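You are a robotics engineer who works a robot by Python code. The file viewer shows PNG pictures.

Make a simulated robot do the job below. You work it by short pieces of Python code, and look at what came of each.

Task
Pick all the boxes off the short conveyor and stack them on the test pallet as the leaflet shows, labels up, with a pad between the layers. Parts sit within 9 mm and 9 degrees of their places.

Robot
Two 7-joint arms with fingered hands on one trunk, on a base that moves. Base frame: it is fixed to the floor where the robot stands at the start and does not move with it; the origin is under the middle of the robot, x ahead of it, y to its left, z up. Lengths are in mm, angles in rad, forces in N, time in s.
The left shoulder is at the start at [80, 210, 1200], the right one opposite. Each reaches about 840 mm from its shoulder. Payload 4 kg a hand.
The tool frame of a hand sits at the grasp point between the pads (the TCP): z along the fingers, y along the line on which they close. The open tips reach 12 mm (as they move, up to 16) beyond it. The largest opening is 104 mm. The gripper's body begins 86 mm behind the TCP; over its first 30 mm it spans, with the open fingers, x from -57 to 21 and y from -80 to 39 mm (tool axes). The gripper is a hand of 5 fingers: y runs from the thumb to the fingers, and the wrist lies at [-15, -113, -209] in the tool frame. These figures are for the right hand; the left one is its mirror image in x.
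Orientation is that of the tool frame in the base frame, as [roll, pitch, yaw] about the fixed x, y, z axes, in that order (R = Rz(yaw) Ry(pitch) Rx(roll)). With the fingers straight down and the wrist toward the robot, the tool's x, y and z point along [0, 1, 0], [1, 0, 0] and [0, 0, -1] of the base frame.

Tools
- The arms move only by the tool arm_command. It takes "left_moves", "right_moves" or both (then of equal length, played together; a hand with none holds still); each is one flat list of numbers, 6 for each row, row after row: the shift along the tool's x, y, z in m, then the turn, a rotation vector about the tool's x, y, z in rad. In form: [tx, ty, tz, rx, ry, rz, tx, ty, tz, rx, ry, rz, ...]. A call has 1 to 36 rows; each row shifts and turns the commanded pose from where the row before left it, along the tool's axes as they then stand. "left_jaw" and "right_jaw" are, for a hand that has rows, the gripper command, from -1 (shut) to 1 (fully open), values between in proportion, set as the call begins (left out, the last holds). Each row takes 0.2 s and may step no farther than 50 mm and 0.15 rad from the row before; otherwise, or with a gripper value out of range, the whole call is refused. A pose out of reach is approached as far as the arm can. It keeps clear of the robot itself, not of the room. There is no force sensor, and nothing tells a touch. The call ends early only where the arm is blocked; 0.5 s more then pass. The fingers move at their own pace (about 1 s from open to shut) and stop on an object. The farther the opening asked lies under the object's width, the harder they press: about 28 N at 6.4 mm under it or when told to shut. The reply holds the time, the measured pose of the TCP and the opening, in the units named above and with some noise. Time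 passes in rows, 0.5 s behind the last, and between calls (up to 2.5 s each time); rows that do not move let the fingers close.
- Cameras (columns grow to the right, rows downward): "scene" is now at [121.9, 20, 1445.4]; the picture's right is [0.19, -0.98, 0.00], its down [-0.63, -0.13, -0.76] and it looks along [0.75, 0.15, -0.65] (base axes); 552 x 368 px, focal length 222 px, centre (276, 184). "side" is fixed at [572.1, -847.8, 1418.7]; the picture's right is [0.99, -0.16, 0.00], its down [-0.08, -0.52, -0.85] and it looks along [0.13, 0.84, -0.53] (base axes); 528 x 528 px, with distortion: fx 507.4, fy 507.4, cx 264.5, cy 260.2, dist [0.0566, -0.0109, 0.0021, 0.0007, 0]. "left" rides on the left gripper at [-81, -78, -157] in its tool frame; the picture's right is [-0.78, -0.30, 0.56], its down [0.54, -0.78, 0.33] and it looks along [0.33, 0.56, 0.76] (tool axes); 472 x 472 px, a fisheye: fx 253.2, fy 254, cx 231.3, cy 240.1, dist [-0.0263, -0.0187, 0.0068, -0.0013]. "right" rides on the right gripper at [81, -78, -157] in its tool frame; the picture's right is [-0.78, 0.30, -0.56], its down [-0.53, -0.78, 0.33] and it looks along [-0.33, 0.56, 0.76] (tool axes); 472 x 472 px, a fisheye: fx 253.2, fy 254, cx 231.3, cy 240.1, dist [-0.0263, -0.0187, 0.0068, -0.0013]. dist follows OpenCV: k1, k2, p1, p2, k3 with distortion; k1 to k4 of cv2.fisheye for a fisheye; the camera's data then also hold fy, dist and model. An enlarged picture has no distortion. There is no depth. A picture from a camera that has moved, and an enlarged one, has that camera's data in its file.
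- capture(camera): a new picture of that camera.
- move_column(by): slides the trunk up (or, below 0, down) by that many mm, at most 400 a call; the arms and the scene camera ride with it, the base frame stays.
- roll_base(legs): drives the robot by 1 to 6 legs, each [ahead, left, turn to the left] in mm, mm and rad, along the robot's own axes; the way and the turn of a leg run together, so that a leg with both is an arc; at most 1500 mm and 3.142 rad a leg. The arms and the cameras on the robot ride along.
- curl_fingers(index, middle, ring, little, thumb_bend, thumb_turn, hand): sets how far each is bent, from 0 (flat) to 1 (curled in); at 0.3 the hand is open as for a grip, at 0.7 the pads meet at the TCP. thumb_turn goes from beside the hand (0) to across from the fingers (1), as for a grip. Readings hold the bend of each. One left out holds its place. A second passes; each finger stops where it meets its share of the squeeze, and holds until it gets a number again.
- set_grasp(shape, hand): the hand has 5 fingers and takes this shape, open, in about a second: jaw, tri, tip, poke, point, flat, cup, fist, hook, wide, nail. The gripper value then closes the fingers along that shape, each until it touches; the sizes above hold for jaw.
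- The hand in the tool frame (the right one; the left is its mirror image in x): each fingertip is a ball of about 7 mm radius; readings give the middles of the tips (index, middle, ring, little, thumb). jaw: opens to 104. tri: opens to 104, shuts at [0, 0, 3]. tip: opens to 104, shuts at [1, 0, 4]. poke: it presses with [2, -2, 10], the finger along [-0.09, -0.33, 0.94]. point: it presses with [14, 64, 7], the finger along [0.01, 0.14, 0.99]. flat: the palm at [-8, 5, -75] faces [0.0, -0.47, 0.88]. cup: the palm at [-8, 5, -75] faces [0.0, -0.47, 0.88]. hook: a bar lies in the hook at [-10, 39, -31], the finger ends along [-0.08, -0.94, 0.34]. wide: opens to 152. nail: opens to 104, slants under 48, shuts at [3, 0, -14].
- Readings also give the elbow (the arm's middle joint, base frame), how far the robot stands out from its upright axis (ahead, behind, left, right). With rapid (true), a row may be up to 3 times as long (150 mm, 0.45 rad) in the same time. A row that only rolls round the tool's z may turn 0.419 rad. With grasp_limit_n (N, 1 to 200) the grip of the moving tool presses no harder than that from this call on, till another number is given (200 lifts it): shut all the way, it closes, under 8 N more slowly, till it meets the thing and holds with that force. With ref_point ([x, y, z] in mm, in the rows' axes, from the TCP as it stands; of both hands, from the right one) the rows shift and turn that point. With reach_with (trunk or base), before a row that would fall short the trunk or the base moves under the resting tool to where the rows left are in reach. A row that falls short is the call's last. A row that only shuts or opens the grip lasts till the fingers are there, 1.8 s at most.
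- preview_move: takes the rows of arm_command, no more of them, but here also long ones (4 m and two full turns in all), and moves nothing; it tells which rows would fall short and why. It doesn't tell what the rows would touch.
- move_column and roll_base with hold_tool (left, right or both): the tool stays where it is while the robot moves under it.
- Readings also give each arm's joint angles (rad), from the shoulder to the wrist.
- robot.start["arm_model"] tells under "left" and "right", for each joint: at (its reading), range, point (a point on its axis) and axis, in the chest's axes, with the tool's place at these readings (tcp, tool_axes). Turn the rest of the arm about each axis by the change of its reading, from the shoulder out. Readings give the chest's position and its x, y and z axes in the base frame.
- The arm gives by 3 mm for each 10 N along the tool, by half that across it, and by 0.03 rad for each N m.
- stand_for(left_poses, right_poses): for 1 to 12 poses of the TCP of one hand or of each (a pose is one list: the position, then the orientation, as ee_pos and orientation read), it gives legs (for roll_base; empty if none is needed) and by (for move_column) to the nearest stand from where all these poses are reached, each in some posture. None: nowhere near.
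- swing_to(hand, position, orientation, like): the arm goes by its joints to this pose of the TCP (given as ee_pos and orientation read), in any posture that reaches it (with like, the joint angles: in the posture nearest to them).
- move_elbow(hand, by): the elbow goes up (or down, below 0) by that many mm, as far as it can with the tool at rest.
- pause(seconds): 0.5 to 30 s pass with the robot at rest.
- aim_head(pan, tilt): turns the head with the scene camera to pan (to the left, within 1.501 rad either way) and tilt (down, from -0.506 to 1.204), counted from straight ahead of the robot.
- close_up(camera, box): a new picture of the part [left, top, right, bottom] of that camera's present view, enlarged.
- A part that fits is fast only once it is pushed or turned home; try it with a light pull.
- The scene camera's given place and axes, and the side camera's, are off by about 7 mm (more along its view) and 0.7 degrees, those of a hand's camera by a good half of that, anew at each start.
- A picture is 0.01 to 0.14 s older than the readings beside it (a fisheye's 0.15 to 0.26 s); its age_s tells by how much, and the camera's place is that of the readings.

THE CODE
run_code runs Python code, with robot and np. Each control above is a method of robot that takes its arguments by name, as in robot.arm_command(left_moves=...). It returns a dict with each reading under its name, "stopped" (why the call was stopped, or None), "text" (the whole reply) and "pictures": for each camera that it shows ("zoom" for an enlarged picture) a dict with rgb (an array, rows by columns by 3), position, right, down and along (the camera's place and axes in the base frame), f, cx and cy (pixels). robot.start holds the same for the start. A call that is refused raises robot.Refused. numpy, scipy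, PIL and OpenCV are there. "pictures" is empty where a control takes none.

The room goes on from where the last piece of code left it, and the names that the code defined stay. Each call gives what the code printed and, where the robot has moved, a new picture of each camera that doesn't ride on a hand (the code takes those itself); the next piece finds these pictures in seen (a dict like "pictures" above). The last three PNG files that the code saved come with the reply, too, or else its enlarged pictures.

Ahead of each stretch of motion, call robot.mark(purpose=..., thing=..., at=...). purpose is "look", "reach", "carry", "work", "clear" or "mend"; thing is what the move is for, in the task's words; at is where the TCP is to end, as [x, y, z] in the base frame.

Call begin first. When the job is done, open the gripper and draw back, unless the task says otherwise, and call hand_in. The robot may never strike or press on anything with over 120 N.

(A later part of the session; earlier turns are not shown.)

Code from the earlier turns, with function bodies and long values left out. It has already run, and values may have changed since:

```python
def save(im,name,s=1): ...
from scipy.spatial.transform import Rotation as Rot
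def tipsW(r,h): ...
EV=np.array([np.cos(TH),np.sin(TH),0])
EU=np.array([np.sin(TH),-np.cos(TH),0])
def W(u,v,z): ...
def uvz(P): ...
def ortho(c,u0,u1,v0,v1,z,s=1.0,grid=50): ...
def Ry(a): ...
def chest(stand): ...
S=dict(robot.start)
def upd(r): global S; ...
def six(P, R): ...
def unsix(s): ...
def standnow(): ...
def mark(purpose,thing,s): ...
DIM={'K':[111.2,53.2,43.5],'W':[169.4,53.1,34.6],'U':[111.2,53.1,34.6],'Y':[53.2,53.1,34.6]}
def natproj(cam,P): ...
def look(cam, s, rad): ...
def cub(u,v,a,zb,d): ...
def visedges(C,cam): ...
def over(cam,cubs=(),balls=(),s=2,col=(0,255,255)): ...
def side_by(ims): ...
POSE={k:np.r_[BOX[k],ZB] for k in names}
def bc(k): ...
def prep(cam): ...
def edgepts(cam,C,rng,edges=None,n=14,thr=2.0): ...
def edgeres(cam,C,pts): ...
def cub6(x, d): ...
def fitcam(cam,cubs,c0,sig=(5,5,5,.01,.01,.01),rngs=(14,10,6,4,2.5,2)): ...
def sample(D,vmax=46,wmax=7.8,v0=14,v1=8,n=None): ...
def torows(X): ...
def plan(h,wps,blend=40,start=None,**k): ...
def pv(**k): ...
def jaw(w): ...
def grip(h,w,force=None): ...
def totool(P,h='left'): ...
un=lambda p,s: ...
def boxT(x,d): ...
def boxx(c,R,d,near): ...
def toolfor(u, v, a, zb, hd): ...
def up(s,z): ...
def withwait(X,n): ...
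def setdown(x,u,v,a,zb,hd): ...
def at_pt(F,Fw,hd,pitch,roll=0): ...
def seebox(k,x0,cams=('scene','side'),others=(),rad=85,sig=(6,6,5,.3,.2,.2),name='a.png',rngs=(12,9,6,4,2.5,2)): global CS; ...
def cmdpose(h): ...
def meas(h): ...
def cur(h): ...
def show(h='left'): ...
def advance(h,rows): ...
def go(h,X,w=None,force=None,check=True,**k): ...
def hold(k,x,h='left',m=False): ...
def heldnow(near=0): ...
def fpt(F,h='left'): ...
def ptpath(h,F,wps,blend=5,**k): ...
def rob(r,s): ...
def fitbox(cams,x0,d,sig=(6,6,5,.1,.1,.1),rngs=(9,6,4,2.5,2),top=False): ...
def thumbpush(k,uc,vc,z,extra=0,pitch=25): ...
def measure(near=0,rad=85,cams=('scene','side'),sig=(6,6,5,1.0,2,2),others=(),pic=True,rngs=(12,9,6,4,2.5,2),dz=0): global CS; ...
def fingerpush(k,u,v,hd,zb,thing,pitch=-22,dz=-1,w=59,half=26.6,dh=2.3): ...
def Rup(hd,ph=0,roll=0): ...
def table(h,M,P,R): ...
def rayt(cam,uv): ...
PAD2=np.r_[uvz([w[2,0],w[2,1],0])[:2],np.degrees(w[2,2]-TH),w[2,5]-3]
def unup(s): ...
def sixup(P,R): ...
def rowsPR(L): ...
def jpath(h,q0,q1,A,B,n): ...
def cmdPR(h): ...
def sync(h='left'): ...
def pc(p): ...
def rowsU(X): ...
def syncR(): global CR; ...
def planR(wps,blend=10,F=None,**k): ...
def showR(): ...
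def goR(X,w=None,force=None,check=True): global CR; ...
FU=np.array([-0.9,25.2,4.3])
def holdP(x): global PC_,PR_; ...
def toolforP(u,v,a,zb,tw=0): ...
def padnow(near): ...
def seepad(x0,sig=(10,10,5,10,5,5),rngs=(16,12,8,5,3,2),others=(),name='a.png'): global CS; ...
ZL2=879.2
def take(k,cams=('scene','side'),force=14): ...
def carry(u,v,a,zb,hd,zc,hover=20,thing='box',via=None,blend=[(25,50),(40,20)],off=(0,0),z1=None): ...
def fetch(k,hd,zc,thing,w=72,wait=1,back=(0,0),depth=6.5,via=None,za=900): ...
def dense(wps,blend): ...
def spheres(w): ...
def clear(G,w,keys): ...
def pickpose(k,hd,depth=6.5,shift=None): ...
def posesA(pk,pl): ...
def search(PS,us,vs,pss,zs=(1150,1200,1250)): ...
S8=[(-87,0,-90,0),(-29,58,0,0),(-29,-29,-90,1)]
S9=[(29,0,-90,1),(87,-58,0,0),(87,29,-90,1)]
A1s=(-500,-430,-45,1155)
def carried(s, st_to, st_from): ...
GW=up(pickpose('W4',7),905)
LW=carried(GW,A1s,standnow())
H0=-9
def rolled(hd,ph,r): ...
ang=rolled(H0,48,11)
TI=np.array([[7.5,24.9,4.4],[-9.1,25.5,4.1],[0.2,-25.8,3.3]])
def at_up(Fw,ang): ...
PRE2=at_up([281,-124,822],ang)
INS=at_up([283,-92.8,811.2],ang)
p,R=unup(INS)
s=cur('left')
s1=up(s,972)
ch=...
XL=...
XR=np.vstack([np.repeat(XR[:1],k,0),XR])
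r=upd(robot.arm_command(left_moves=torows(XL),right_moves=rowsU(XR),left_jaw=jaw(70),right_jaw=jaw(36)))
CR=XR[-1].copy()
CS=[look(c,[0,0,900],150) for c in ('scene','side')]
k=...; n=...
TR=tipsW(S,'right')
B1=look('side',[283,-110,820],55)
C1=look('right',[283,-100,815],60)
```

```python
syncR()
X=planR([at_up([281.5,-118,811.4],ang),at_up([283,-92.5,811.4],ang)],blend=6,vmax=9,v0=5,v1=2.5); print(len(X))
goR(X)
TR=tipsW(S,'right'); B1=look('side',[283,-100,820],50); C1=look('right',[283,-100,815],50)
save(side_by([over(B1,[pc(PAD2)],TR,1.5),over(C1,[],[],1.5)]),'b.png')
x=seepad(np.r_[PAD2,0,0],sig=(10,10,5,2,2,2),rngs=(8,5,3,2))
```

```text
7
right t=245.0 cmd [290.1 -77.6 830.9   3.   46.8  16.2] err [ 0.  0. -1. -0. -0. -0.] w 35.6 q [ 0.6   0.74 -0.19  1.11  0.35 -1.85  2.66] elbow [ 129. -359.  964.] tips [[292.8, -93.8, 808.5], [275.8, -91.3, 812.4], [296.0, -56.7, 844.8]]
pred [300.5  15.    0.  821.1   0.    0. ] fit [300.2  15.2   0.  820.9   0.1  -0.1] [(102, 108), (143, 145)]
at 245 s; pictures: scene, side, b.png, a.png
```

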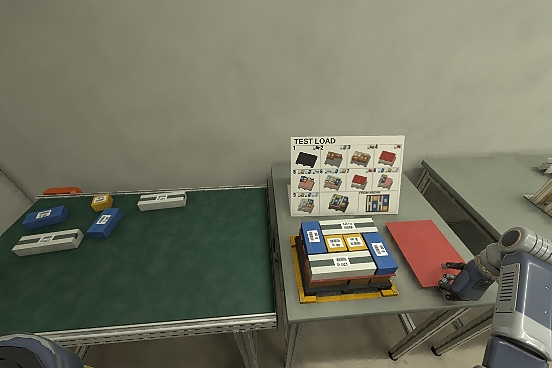

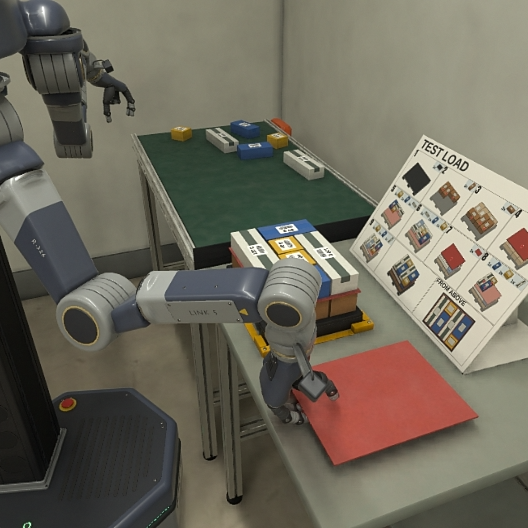

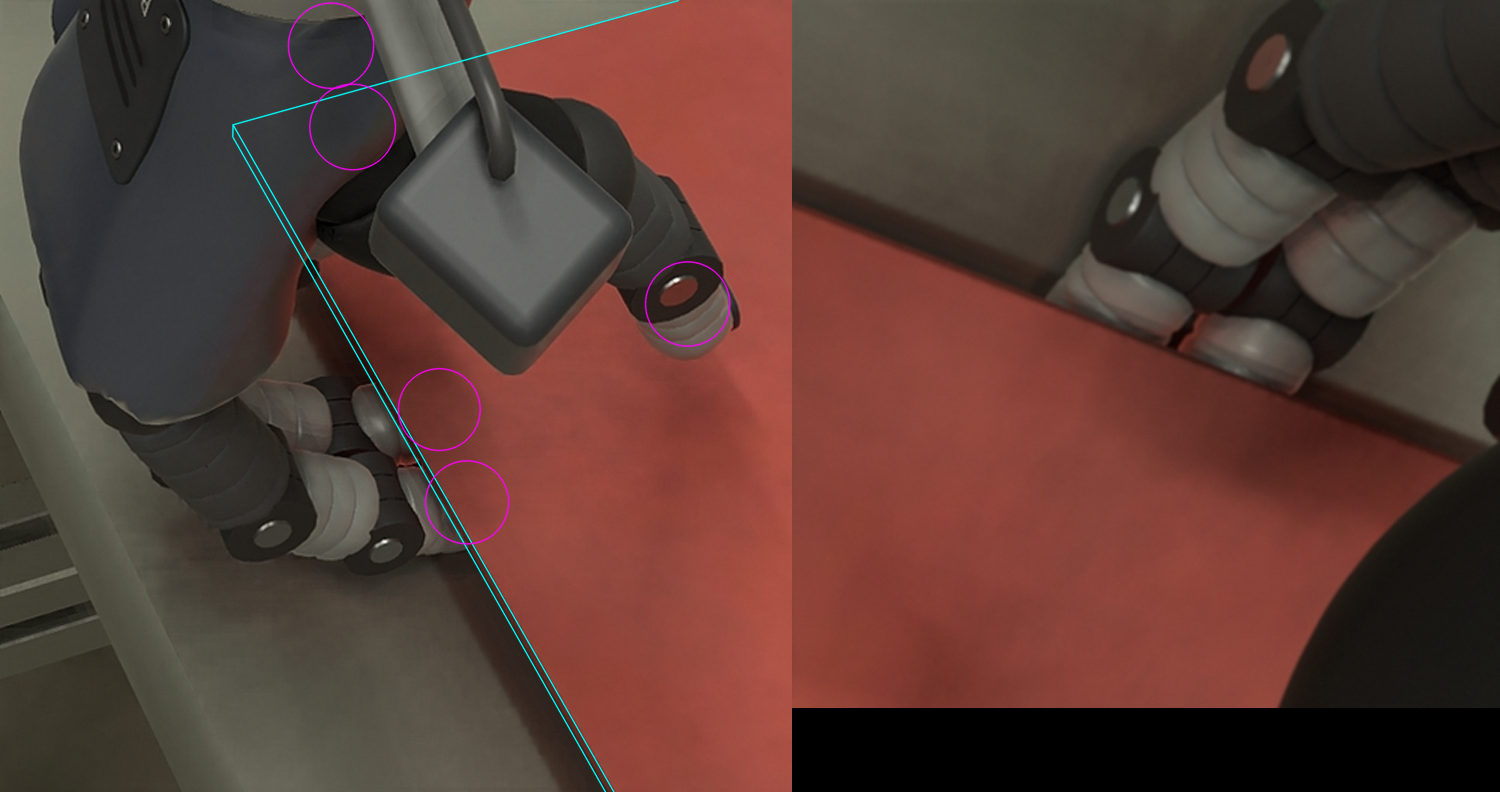

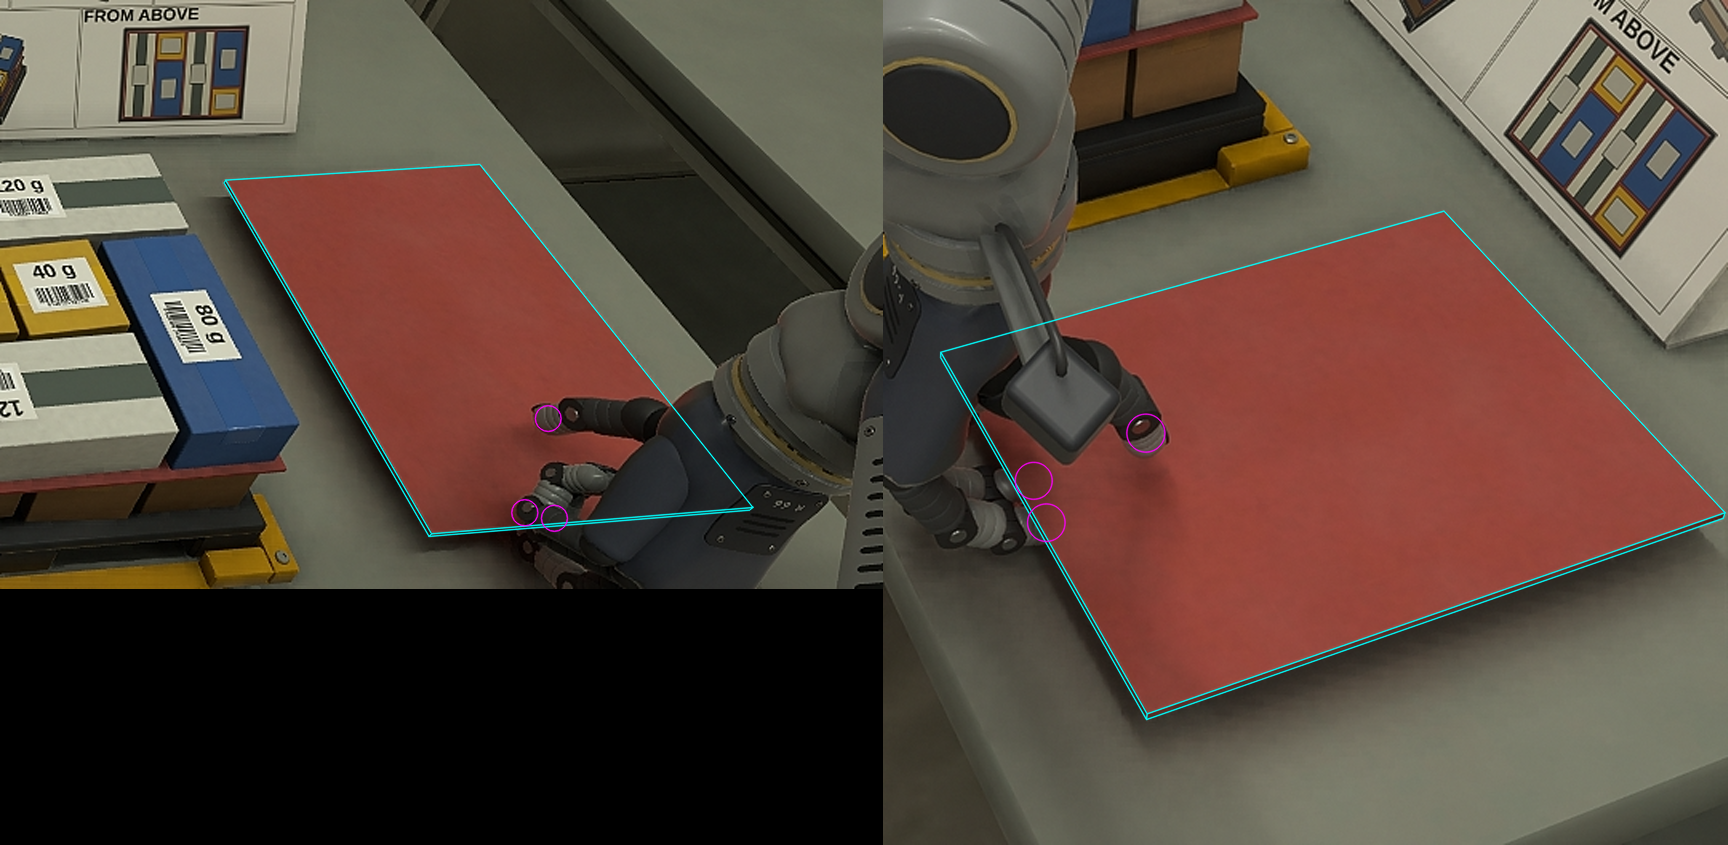

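```python
syncR(); p,R=unup(CR); f=uvz(p+R@FU); print(f)
X=planR([np.r_[f[0],f[1]+.5,f[2]+9,rolled(H0,39,3)],[f[0],f[1]+1,831,H0,14,0]],blend=10,F=FU,vmax=8,wmax=5.5,v0=4,v1=3); print(len(X))
goR(X)
goR(np.array([CR,CR]),w=0,force=24,check=False); print(S['right_fingertips'],S['right_bend'])
x=seepad([301,18,0,838,0,10],rngs=(16,12,8,5,3,2)); print(uvz(cub6(x,DIM['P']))[4:])
```

```text
[283.  -92.5 811.4]
11
right t=247.4 cmd [284.2 -89.7 856.5  -9.   14.    0. ] err [-0.8 -0.2 -1.2  0.   0.2 -0.2] w 35.6 q [ 0.73  0.26 -0.15  1.63  0.47 -1.35  2.46] elbow [  32. -443.  905.] tips [[292.2, -93.2, 830.0], [274.8, -90.9, 830.3], [284.4, -80.5, 879.8]]
right t=249.5 cmd [284.2 -89.7 856.5  -9.   14.    0. ] err [-0.8 -0.2 -1.4 -0.   0.2 -0.2] w 1.6 q [ 0.73  0.26 -0.15  1.63  0.47 -1.35  2.46] elbow [  32. -443.  905.] tips [[290.5, -89.0, 847.8], [271.0, -86.4, 850.2], [282.4, -86.5, 860.3]]
[[6.8, 6.6, 3.8], [-12.9, 4.3, 2.7], [-24.5, -7.0, -59.9], [-35.9, -7.4, -66.7], [-1.6, -5.9, 1.9]] [0.7, 0.71, 0.98, 0.99, 0.71, 1.0]
pred [301  18   0 838   0  10] fit [295.   18.4   0.9 836.4   6.4   8. ] [(117, 120), (149, 153)]
[[203.497 134.269 829.938]
 [380.4   135.833 810.264]
 [386.091 -97.836 842.863]
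 [209.188 -99.399 862.537]]
at 249 s; pictures: scene, side, a.png
```

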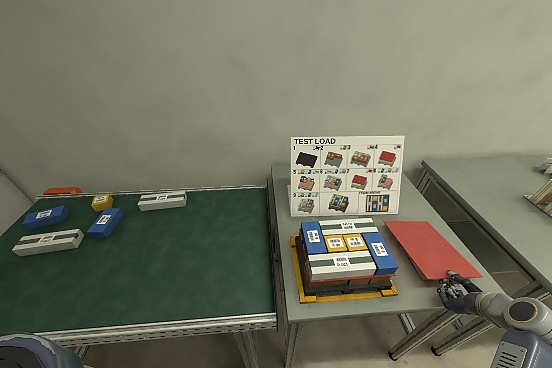

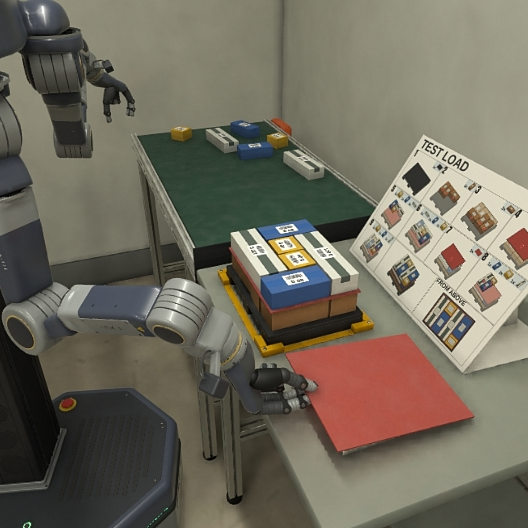

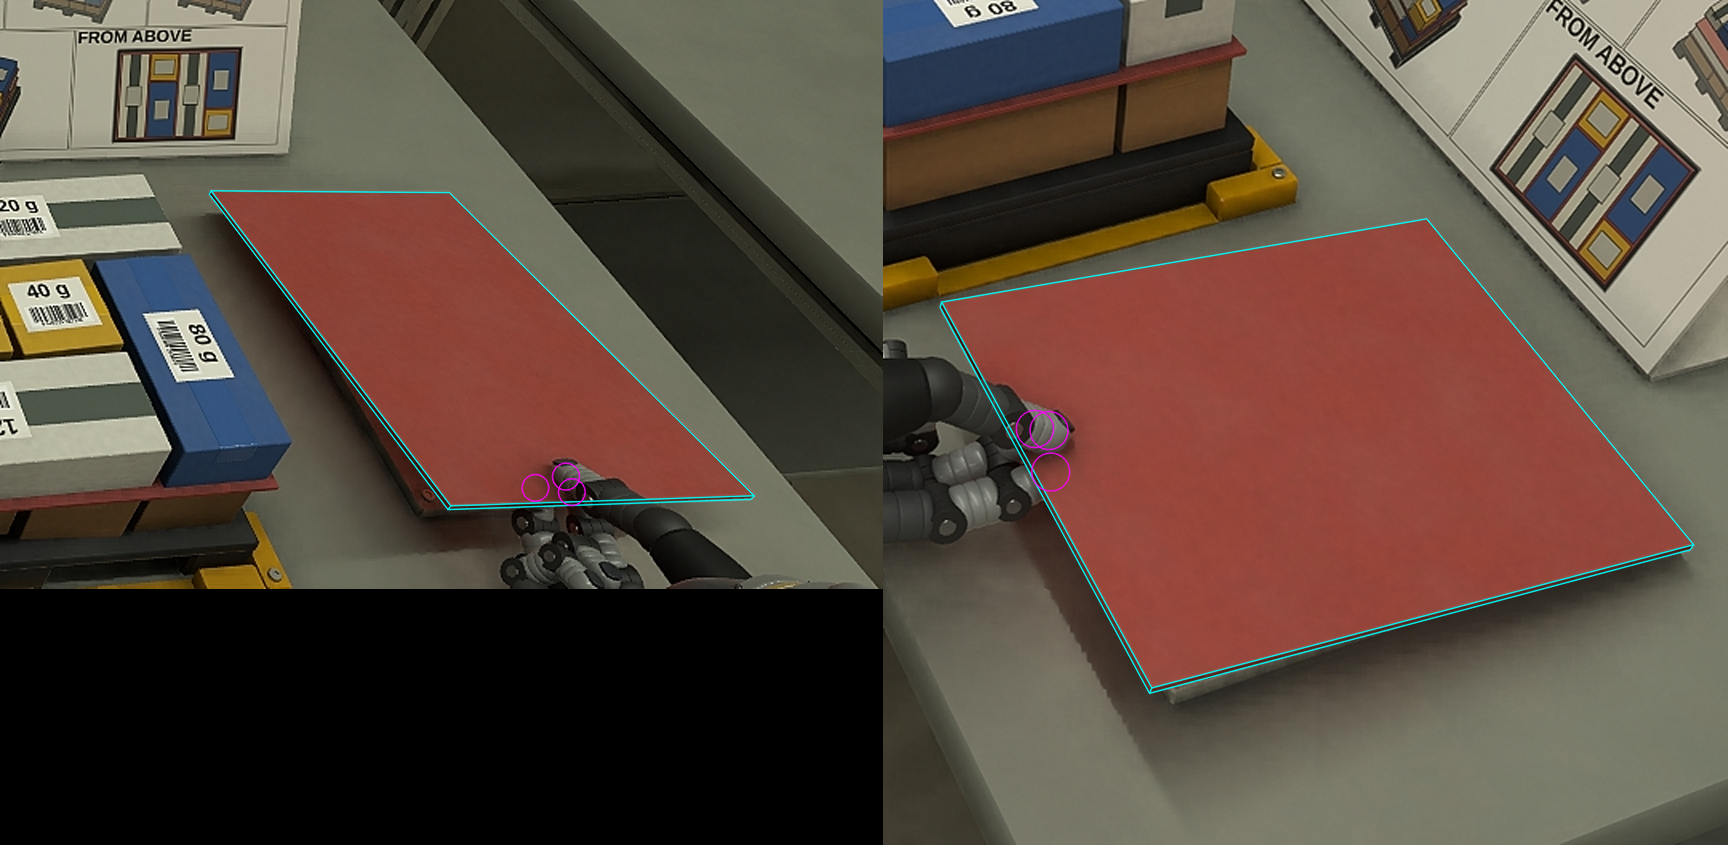

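```python
syncR(); holdP(x)
X=planR([[284,-91,872,H0,3,-2],[282,-92,935,H0+2,0,-4]],blend=14,vmax=16,wmax=4,v0=5,v1=5); print(len(X))
mark('carry','pad',[131,-15,914]); goR(X); print(S['right_fingertips'])
CS=[look(c,[295,15,935],165) for c in ('scene','side')]
save(side_by([over(c,[],[],1.6) for c in CS]),'b.png')
x=seepad([292,19,3,937,2,-3],rngs=(24,16,12,8,5,3,2)); print(uvz(cub6(x,DIM['P']))[4:])
```

```text
in hand [ -6.3  -8.2 109.8] [ 5.4 -4.5 10.5]
10
right t=251.7 cmd [282. -92. 935.  -7.   0.  -4.] err [-0.5 -0.2  0.6 -0.2  0.1  0. ] w 0.5 q [ 0.76  0.22 -0.09  1.79  0.64 -1.31  2.34] elbow [  23. -452.  906.] tips [[290.9, -89.6, 930.1], [273.6, -87.3, 929.2], [282.8, -90.8, 942.1]]
[[8.5, 6.1, 3.8], [-8.9, 5.8, 3.9], [-25.4, -4.1, -65.1], [-36.6, -6.3, -71.3], [1.5, -6.4, 1.6]]
pred [292  19   3 937   2  -3] fit [298.1  17.4   0.7 929.4  -2.9   2.4] [(122, 123), (143, 145)]
[[ 208.051  134.074  919.863]
 [ 385.802  136.312  928.996]
 [ 388.264  -99.47   938.846]
 [ 210.512 -101.707  929.713]]
at 252 s; pictures: scene, side, b.png, a.png
```

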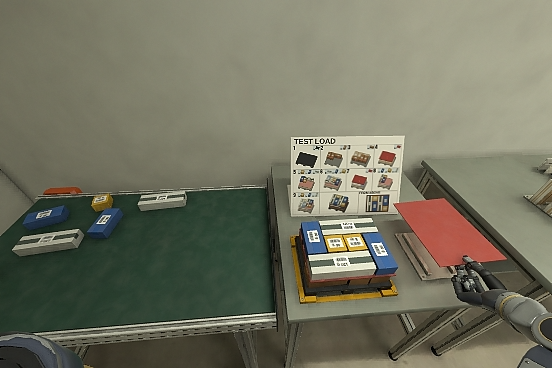

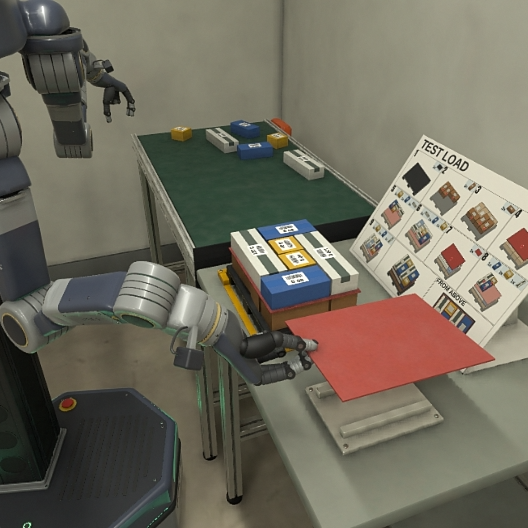

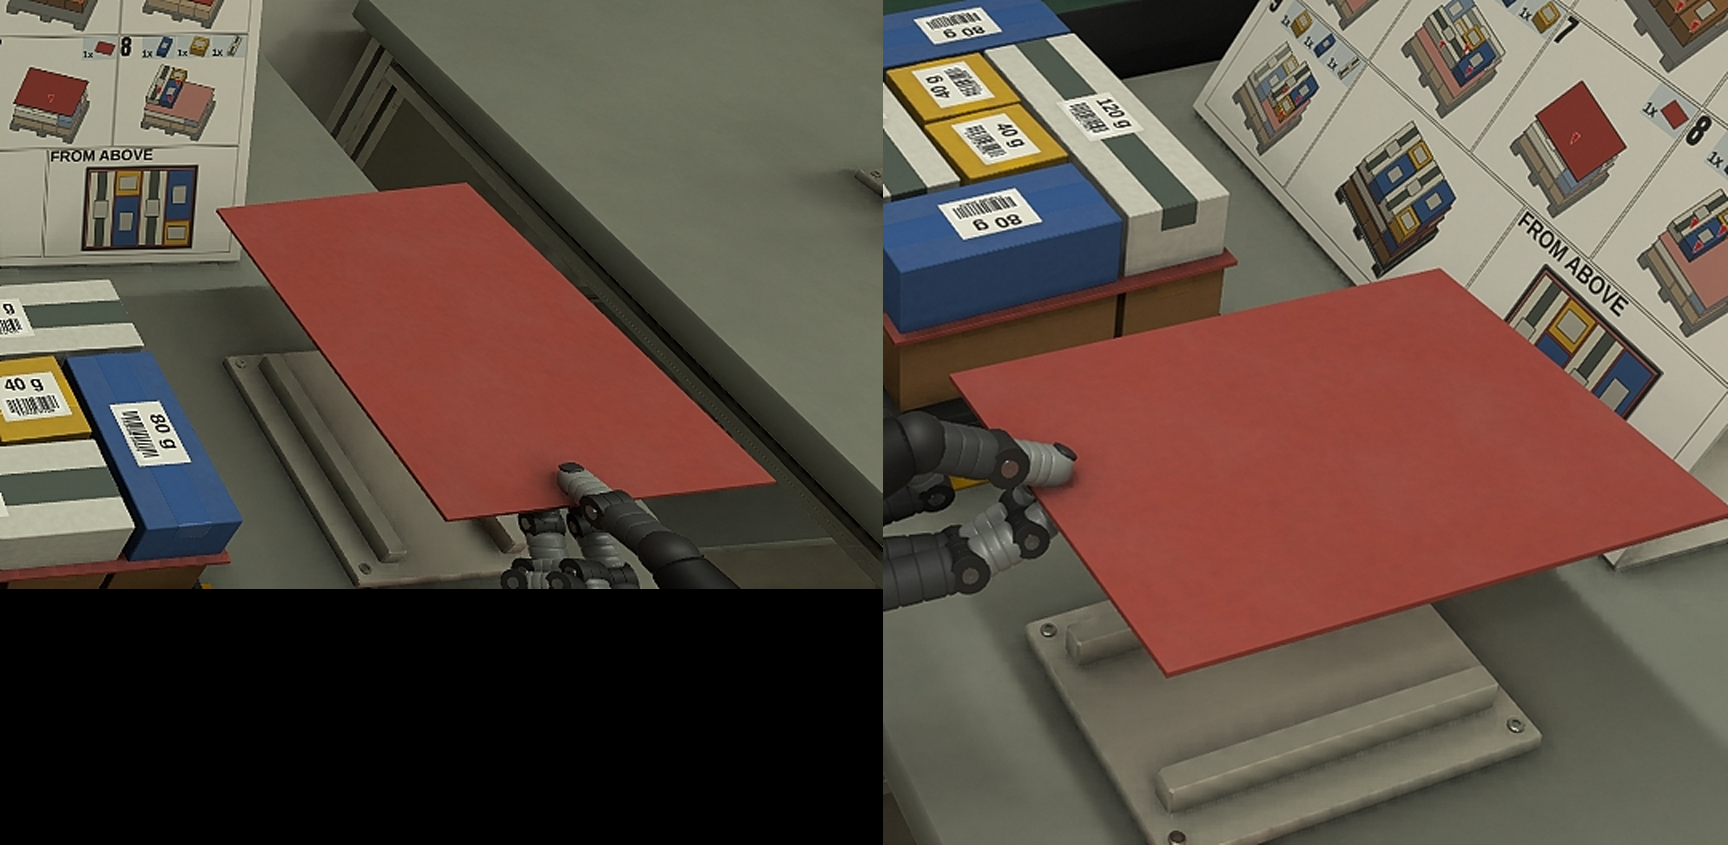

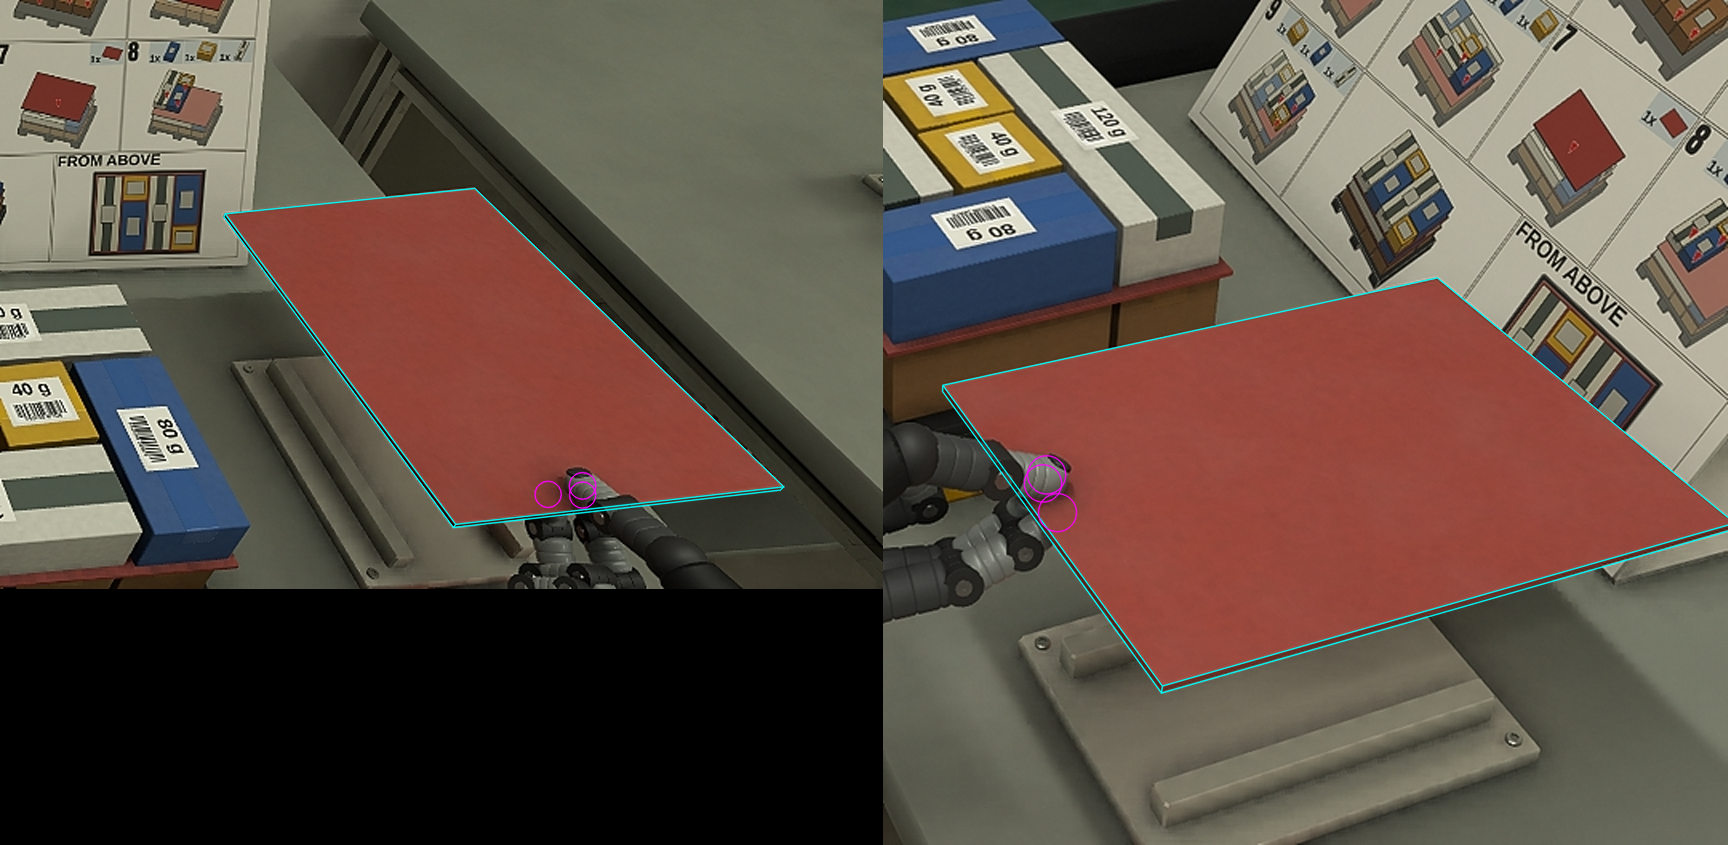

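```python
syncR(); holdP(x); ZT2=ZL2+34.6+.3
T=toolforP(21,0,90,ZT2+38); Tf=toolforP(21,0,90,ZT2); print(T)
wp=[toolforP(280,8,8,970),toolforP(60,0,78,972),T]
X=planR(wp,blend=[45,35],vmax=30,wmax=5.5,v0=10,v1=6); print(len(X))
for s in X[::3]:
    p,Rt=unup(s); C=uvz(cub6(boxx(p+Rt@PC_,Rt@PR_,DIM['P'],45),DIM['P'])); print(s.round(0),C.min(0).round(0),C.max(0).round(0))
assert pv(right_moves=rowsU(np.vstack([X,Tf,Tf+[25,10,0,-10,0,0]])))
mark('carry','pad',Tf); goR(X); print(S['right_fingertips'])
x=seepad(padnow(90),rngs=(30,24,16,12,8,5,3,2)); print(uvz(cub6(x,DIM['P']))[4:])
```

```text
in hand [  2.3   4.3 110.5] [0.5 2.1 7.7]
[130.268 -17.219 954.073  82.285  -1.979  -0.764]
21
[282. -92. 935.  -7.   0.  -4.] [ 208. -102.  920.] [388. 136. 942.]
[273. -98. 968.   3.  -2.  -1.] [ 161. -120.  965.] [379. 144. 970.]
[248. -86. 973.  19.  -2.  -1.] [  82. -126.  971.] [347. 165. 974.]
[222. -72. 973.  35.  -2.  -1.] [  15. -126.  971.] [306. 168. 974.]
[196. -57. 973.  51.  -2.  -1.] [ -36. -123.  971.] [259. 152. 974.]
[169. -43. 973.  67.  -2.  -1.] [ -69. -114.  972.] [206. 121. 975.]
[139. -23. 959.  79.  -2.  -1.] [-92. -95. 957.] [154.  96. 960.]
right t=256.2 cmd [130.3 -17.2 954.1  82.3  -2.   -0.8] err [-0.4 -1.3 -0.1  0.   0.   0.1] w 0.5 q [ 0.57  1.04 -0.45  0.61  1.3  -1.96  1.3 ] elbow [ 172. -317. 1032.] tips [[127.2, -12.1, 948.6], [125.7, -26.7, 947.2], [127.5, -21.9, 960.0]]
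[[5.9, 5.6, 3.4], [-8.7, 6.8, 2.9], [-25.4, -4.1, -65.1], [-36.6, -6.3, -71.3], [-3.6, -6.0, 2.1]]
pred [ 21.    0.   90.  952.1   0.   -0. ] fit [ 18.9  -7.   90.4 953.9  -7.7  -0. ] [(119, 124), (106, 110)]
[[-98.512 -95.812 941.975]
 [-99.72   80.563 965.946]
 [136.274  82.2   965.792]
 [137.482 -94.174 941.821]]
at 256 s; pictures: scene, side, a.png
```

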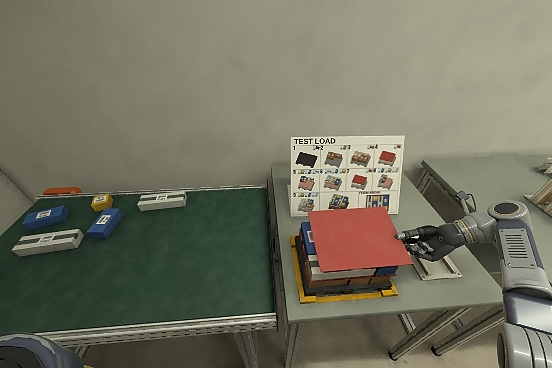

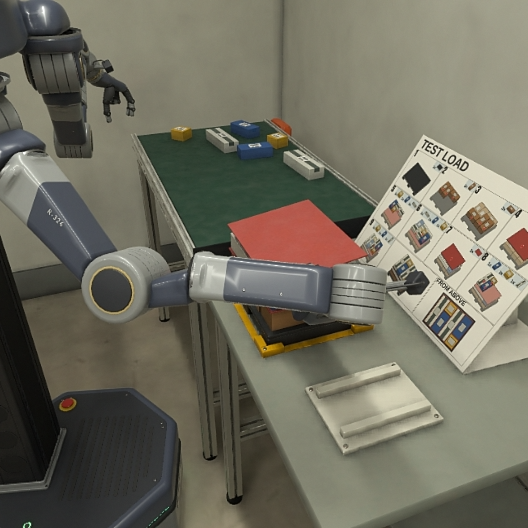

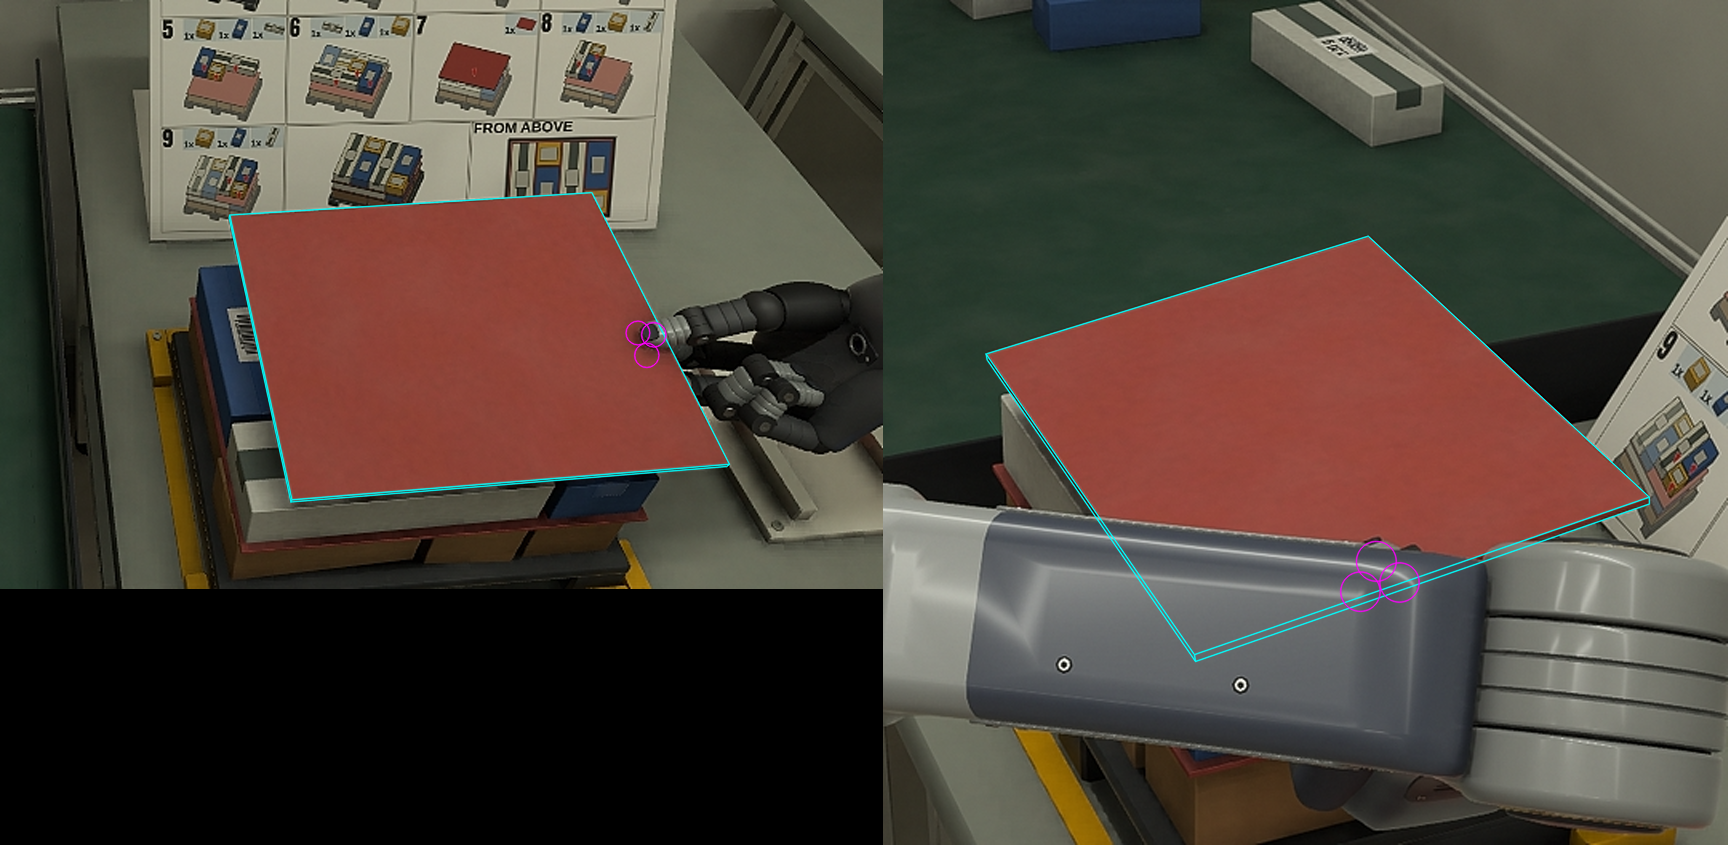

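```python
syncR(); holdP(x)
Tf=toolforP(21,0.5,90,ZT2-0.3); print(Tf)
X=planR([Tf+[0,0,16,0,0,0],Tf+[0,0,0,0,0,-1]],blend=10,vmax=11,wmax=3.5,v0=6,v1=3); print(len(X))
goR(X); print(S['right_fingertips'])
x=seepad([21,0.5,90,ZT2,0,0],sig=(10,10,5,3,3,3)); print(uvz(cub6(x,DIM['P']))[4:])
```

```text
in hand [ -4.9   2.5 111.7] [-6.9 -0.1  8.2]
[132.312 -10.548 915.566  81.701  -0.835   6.893]
7
right t=257.7 cmd [132.3 -10.5 915.6  81.7  -0.8   5.9] err [-1.2  0.1  1.2  0.1  0.2  0.2] w 0.2 q [ 0.5   1.12 -0.48  0.34  1.25 -1.92  1.24] elbow [ 175. -294. 1053.] tips [[128.9, -1.5, 910.8], [126.8, -18.0, 911.1], [128.5, -12.4, 924.5]]
[[9.1, 5.1, 3.3], [-7.5, 6.6, 3.1], [-25.4, -4.1, -65.1], [-36.6, -6.3, -71.3], [-3.1, -7.4, 2.4]]
pred [ 21.    0.5  90.  914.1   0.    0. ] fit [ 20.6  -2.7  92.  921.8  -0.7  -3.7] [(100, 120), (81, 94)]
[[ -94.076  -95.791  928.466]
 [-100.252   82.09   930.49 ]
 [ 135.098   90.438  915.105]
 [ 141.274  -87.444  913.081]]
at 258 s; pictures: scene, side, a.png
```

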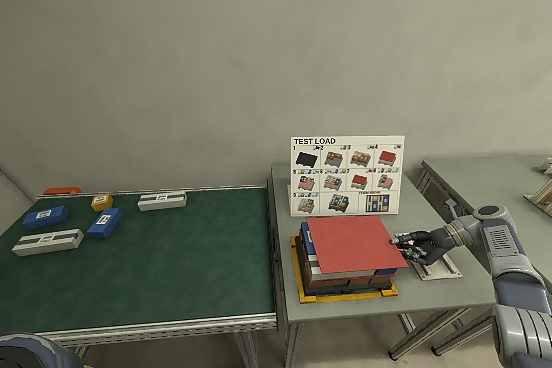

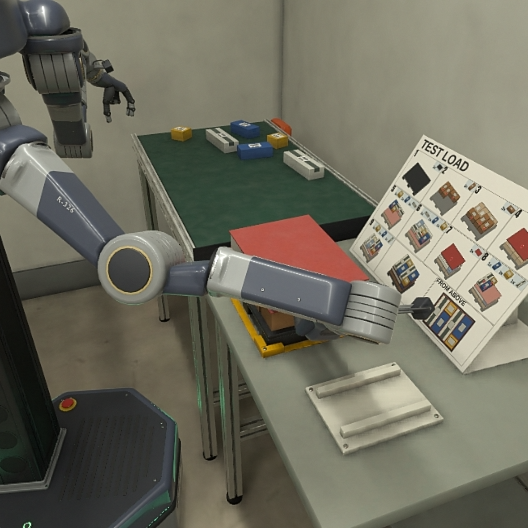

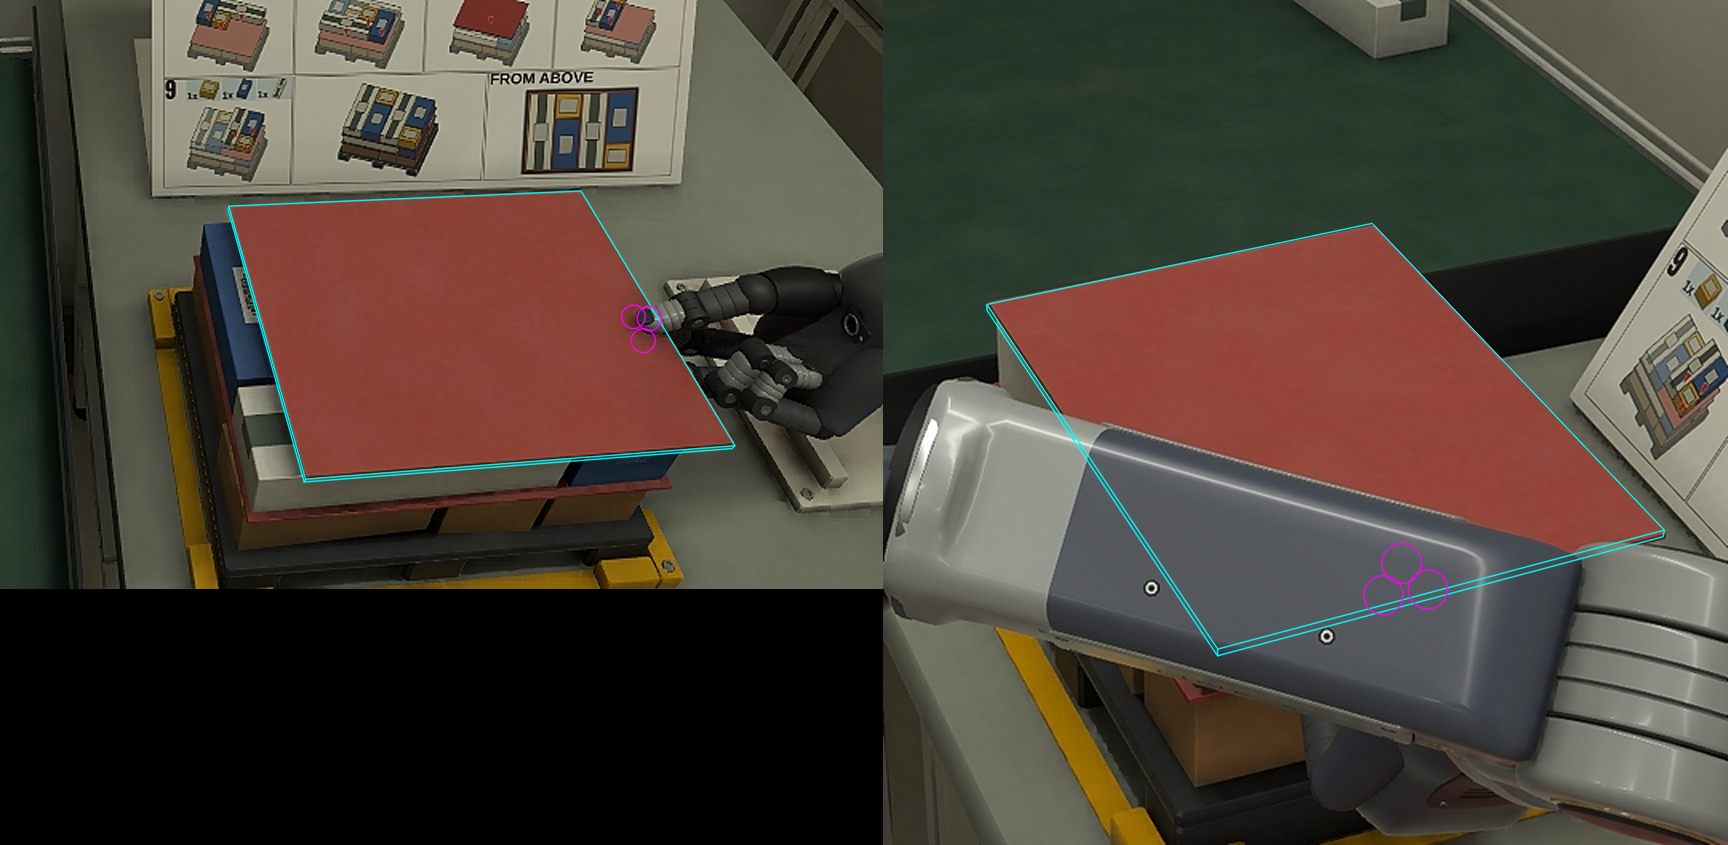

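```python
syncR()
X=planR([CR+[0,0.5,-.5,-1.3,4.2,0]],vmax=9,wmax=2.2,v0=6,v1=4); print(len(X))
goR(X)
x=seepad([21,0,90.7,ZT2+1,0,0],sig=(10,10,5,3,3,3)); print(uvz(cub6(x,DIM['P']))[4:])
if uvz(cub6(x,DIM['P']))[4:,2].max()<ZT2+5:
    mark('work','pad',[130,0,936])
    goR(np.array([CR,CR]),w=22,check=False); print(S['right_fingertips'])
    x=seepad(np.r_[x[:3],ZT2,0,0],sig=(10,10,5,.5,.3,.3),rngs=(8,6,4,3,2))
```

```text
4
right t=258.6 cmd [132.3 -10.  915.1  80.4   3.4   5.9] err [-1.5 -0.3  1.6  0.1 -0.2 -0.2] w 0.7 q [ 0.53  1.07 -0.5   0.49  1.23 -1.9   1.32] elbow [ 172. -307. 1039.] tips [[129.6, -2.0, 909.1], [126.7, -17.9, 910.7], [128.6, -11.0, 922.2]]
pred [ 21.    0.   90.7 915.1   0.    0. ] fit [ 21.1  -1.7  92.1 925.2  -0.7  -6.1] [(85, 117), (79, 101)]
[[-93.22  -94.905 936.586]
 [-99.492  82.972 938.682]
 [135.03   91.535 913.743]
 [141.302 -86.342 911.646]]
at 259 s; pictures: scene, side, a.png
```

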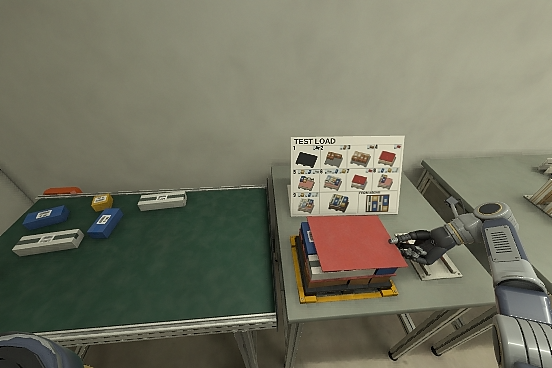

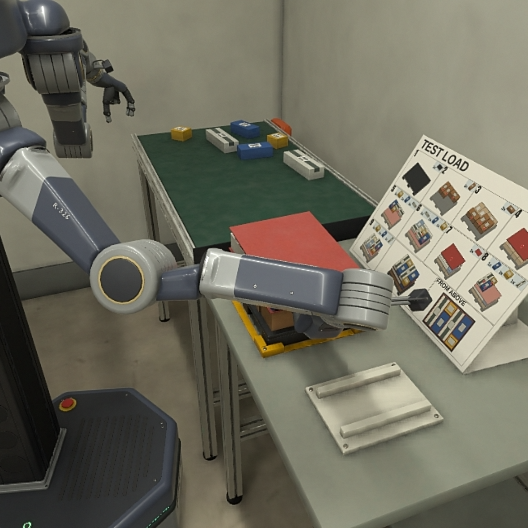

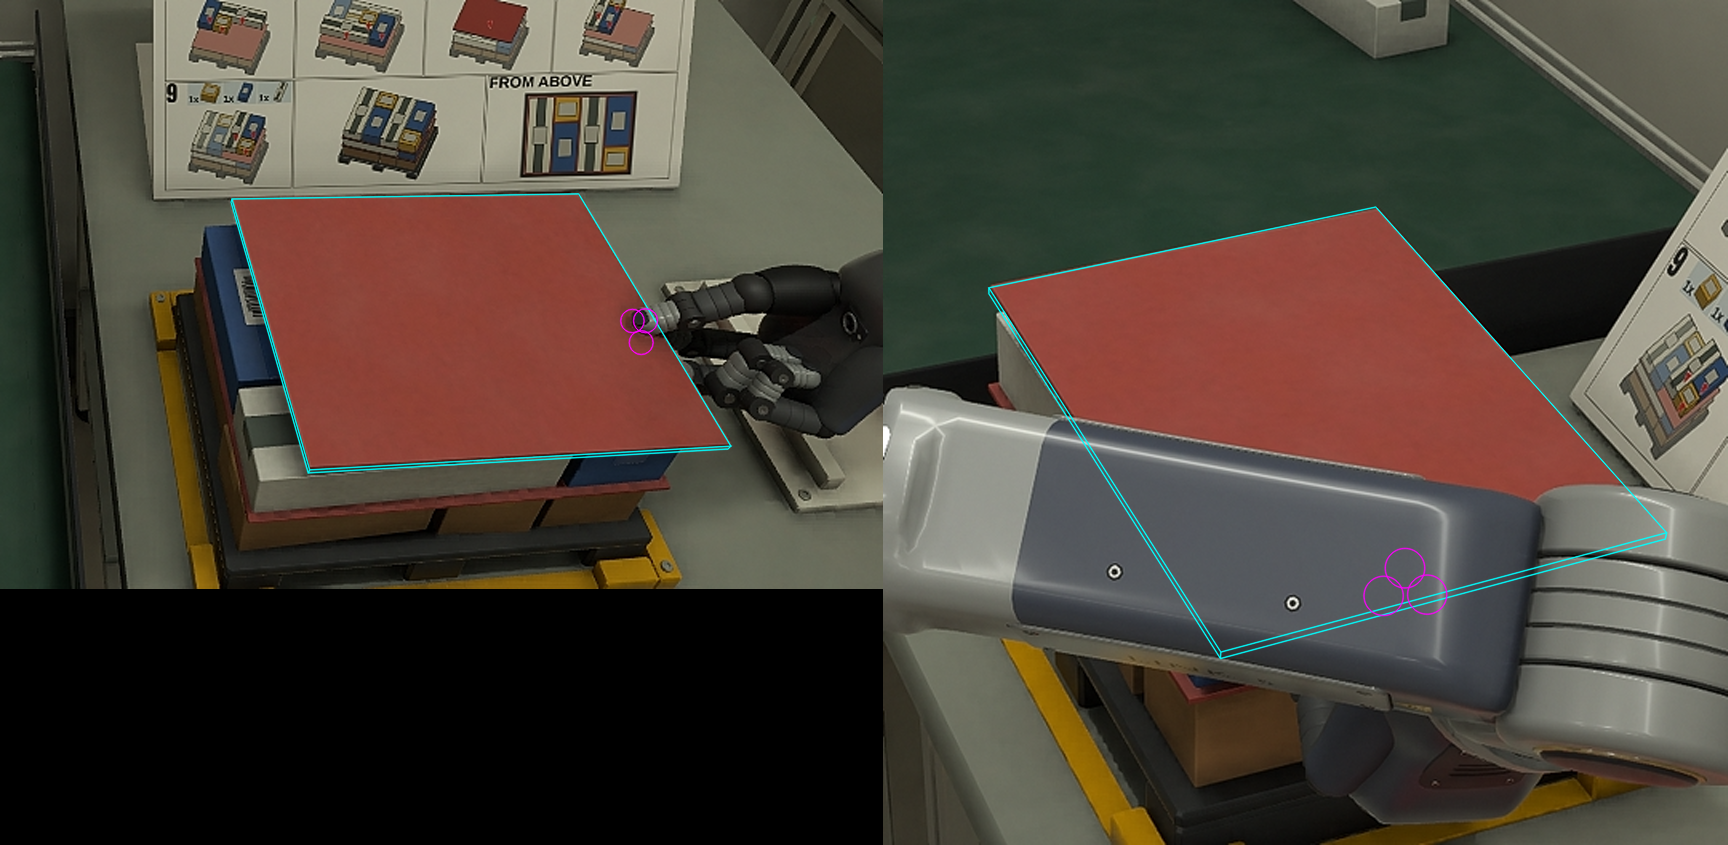

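```python
syncR()
X=planR([CR+[0,0,3.5,0,0,0]],vmax=2.5,v0=2,v1=1.5); print(len(X))
goR(X)
x=seepad([21,-1,92,ZT2+2,0,-1],sig=(10,10,5,5,3,3)); print(uvz(cub6(x,DIM['P']))[4:])
if uvz(cub6(x,DIM['P']))[4:,2].max()<ZT2+6:
    mark('work','pad',[130,0,936])
    goR(np.array([CR,CR]),w=22,check=False); print(S['right_fingertips'])
    x=seepad(np.r_[x[:3],ZT2,0,0],sig=(10,10,5,.5,.3,.3),rngs=(8,6,4,3,2))
```

```text
3
right t=259.3 cmd [132.3 -10.  918.6  80.4   3.4   5.9] err [-0.8 -0.  -1.3 -0.1 -0.  -0.1] w 0.4 q [ 0.53  1.07 -0.5   0.51  1.23 -1.91  1.34] elbow [ 174. -305. 1040.] tips [[129.2, -0.1, 909.4], [125.9, -19.0, 910.5], [129.3, -10.3, 921.7]]
pred [ 21.   -1.   92.  916.1   0.   -1. ] fit [ 20.7  -0.   91.3 923.   -0.   -4.4] [(96, 119), (81, 97)]
[[-94.977 -91.687 932.08 ]
 [-99.049  86.267 932.168]
 [136.189  91.658 913.995]
 [140.26  -86.295 913.908]]
at 259 s; pictures: scene, side, a.png
```

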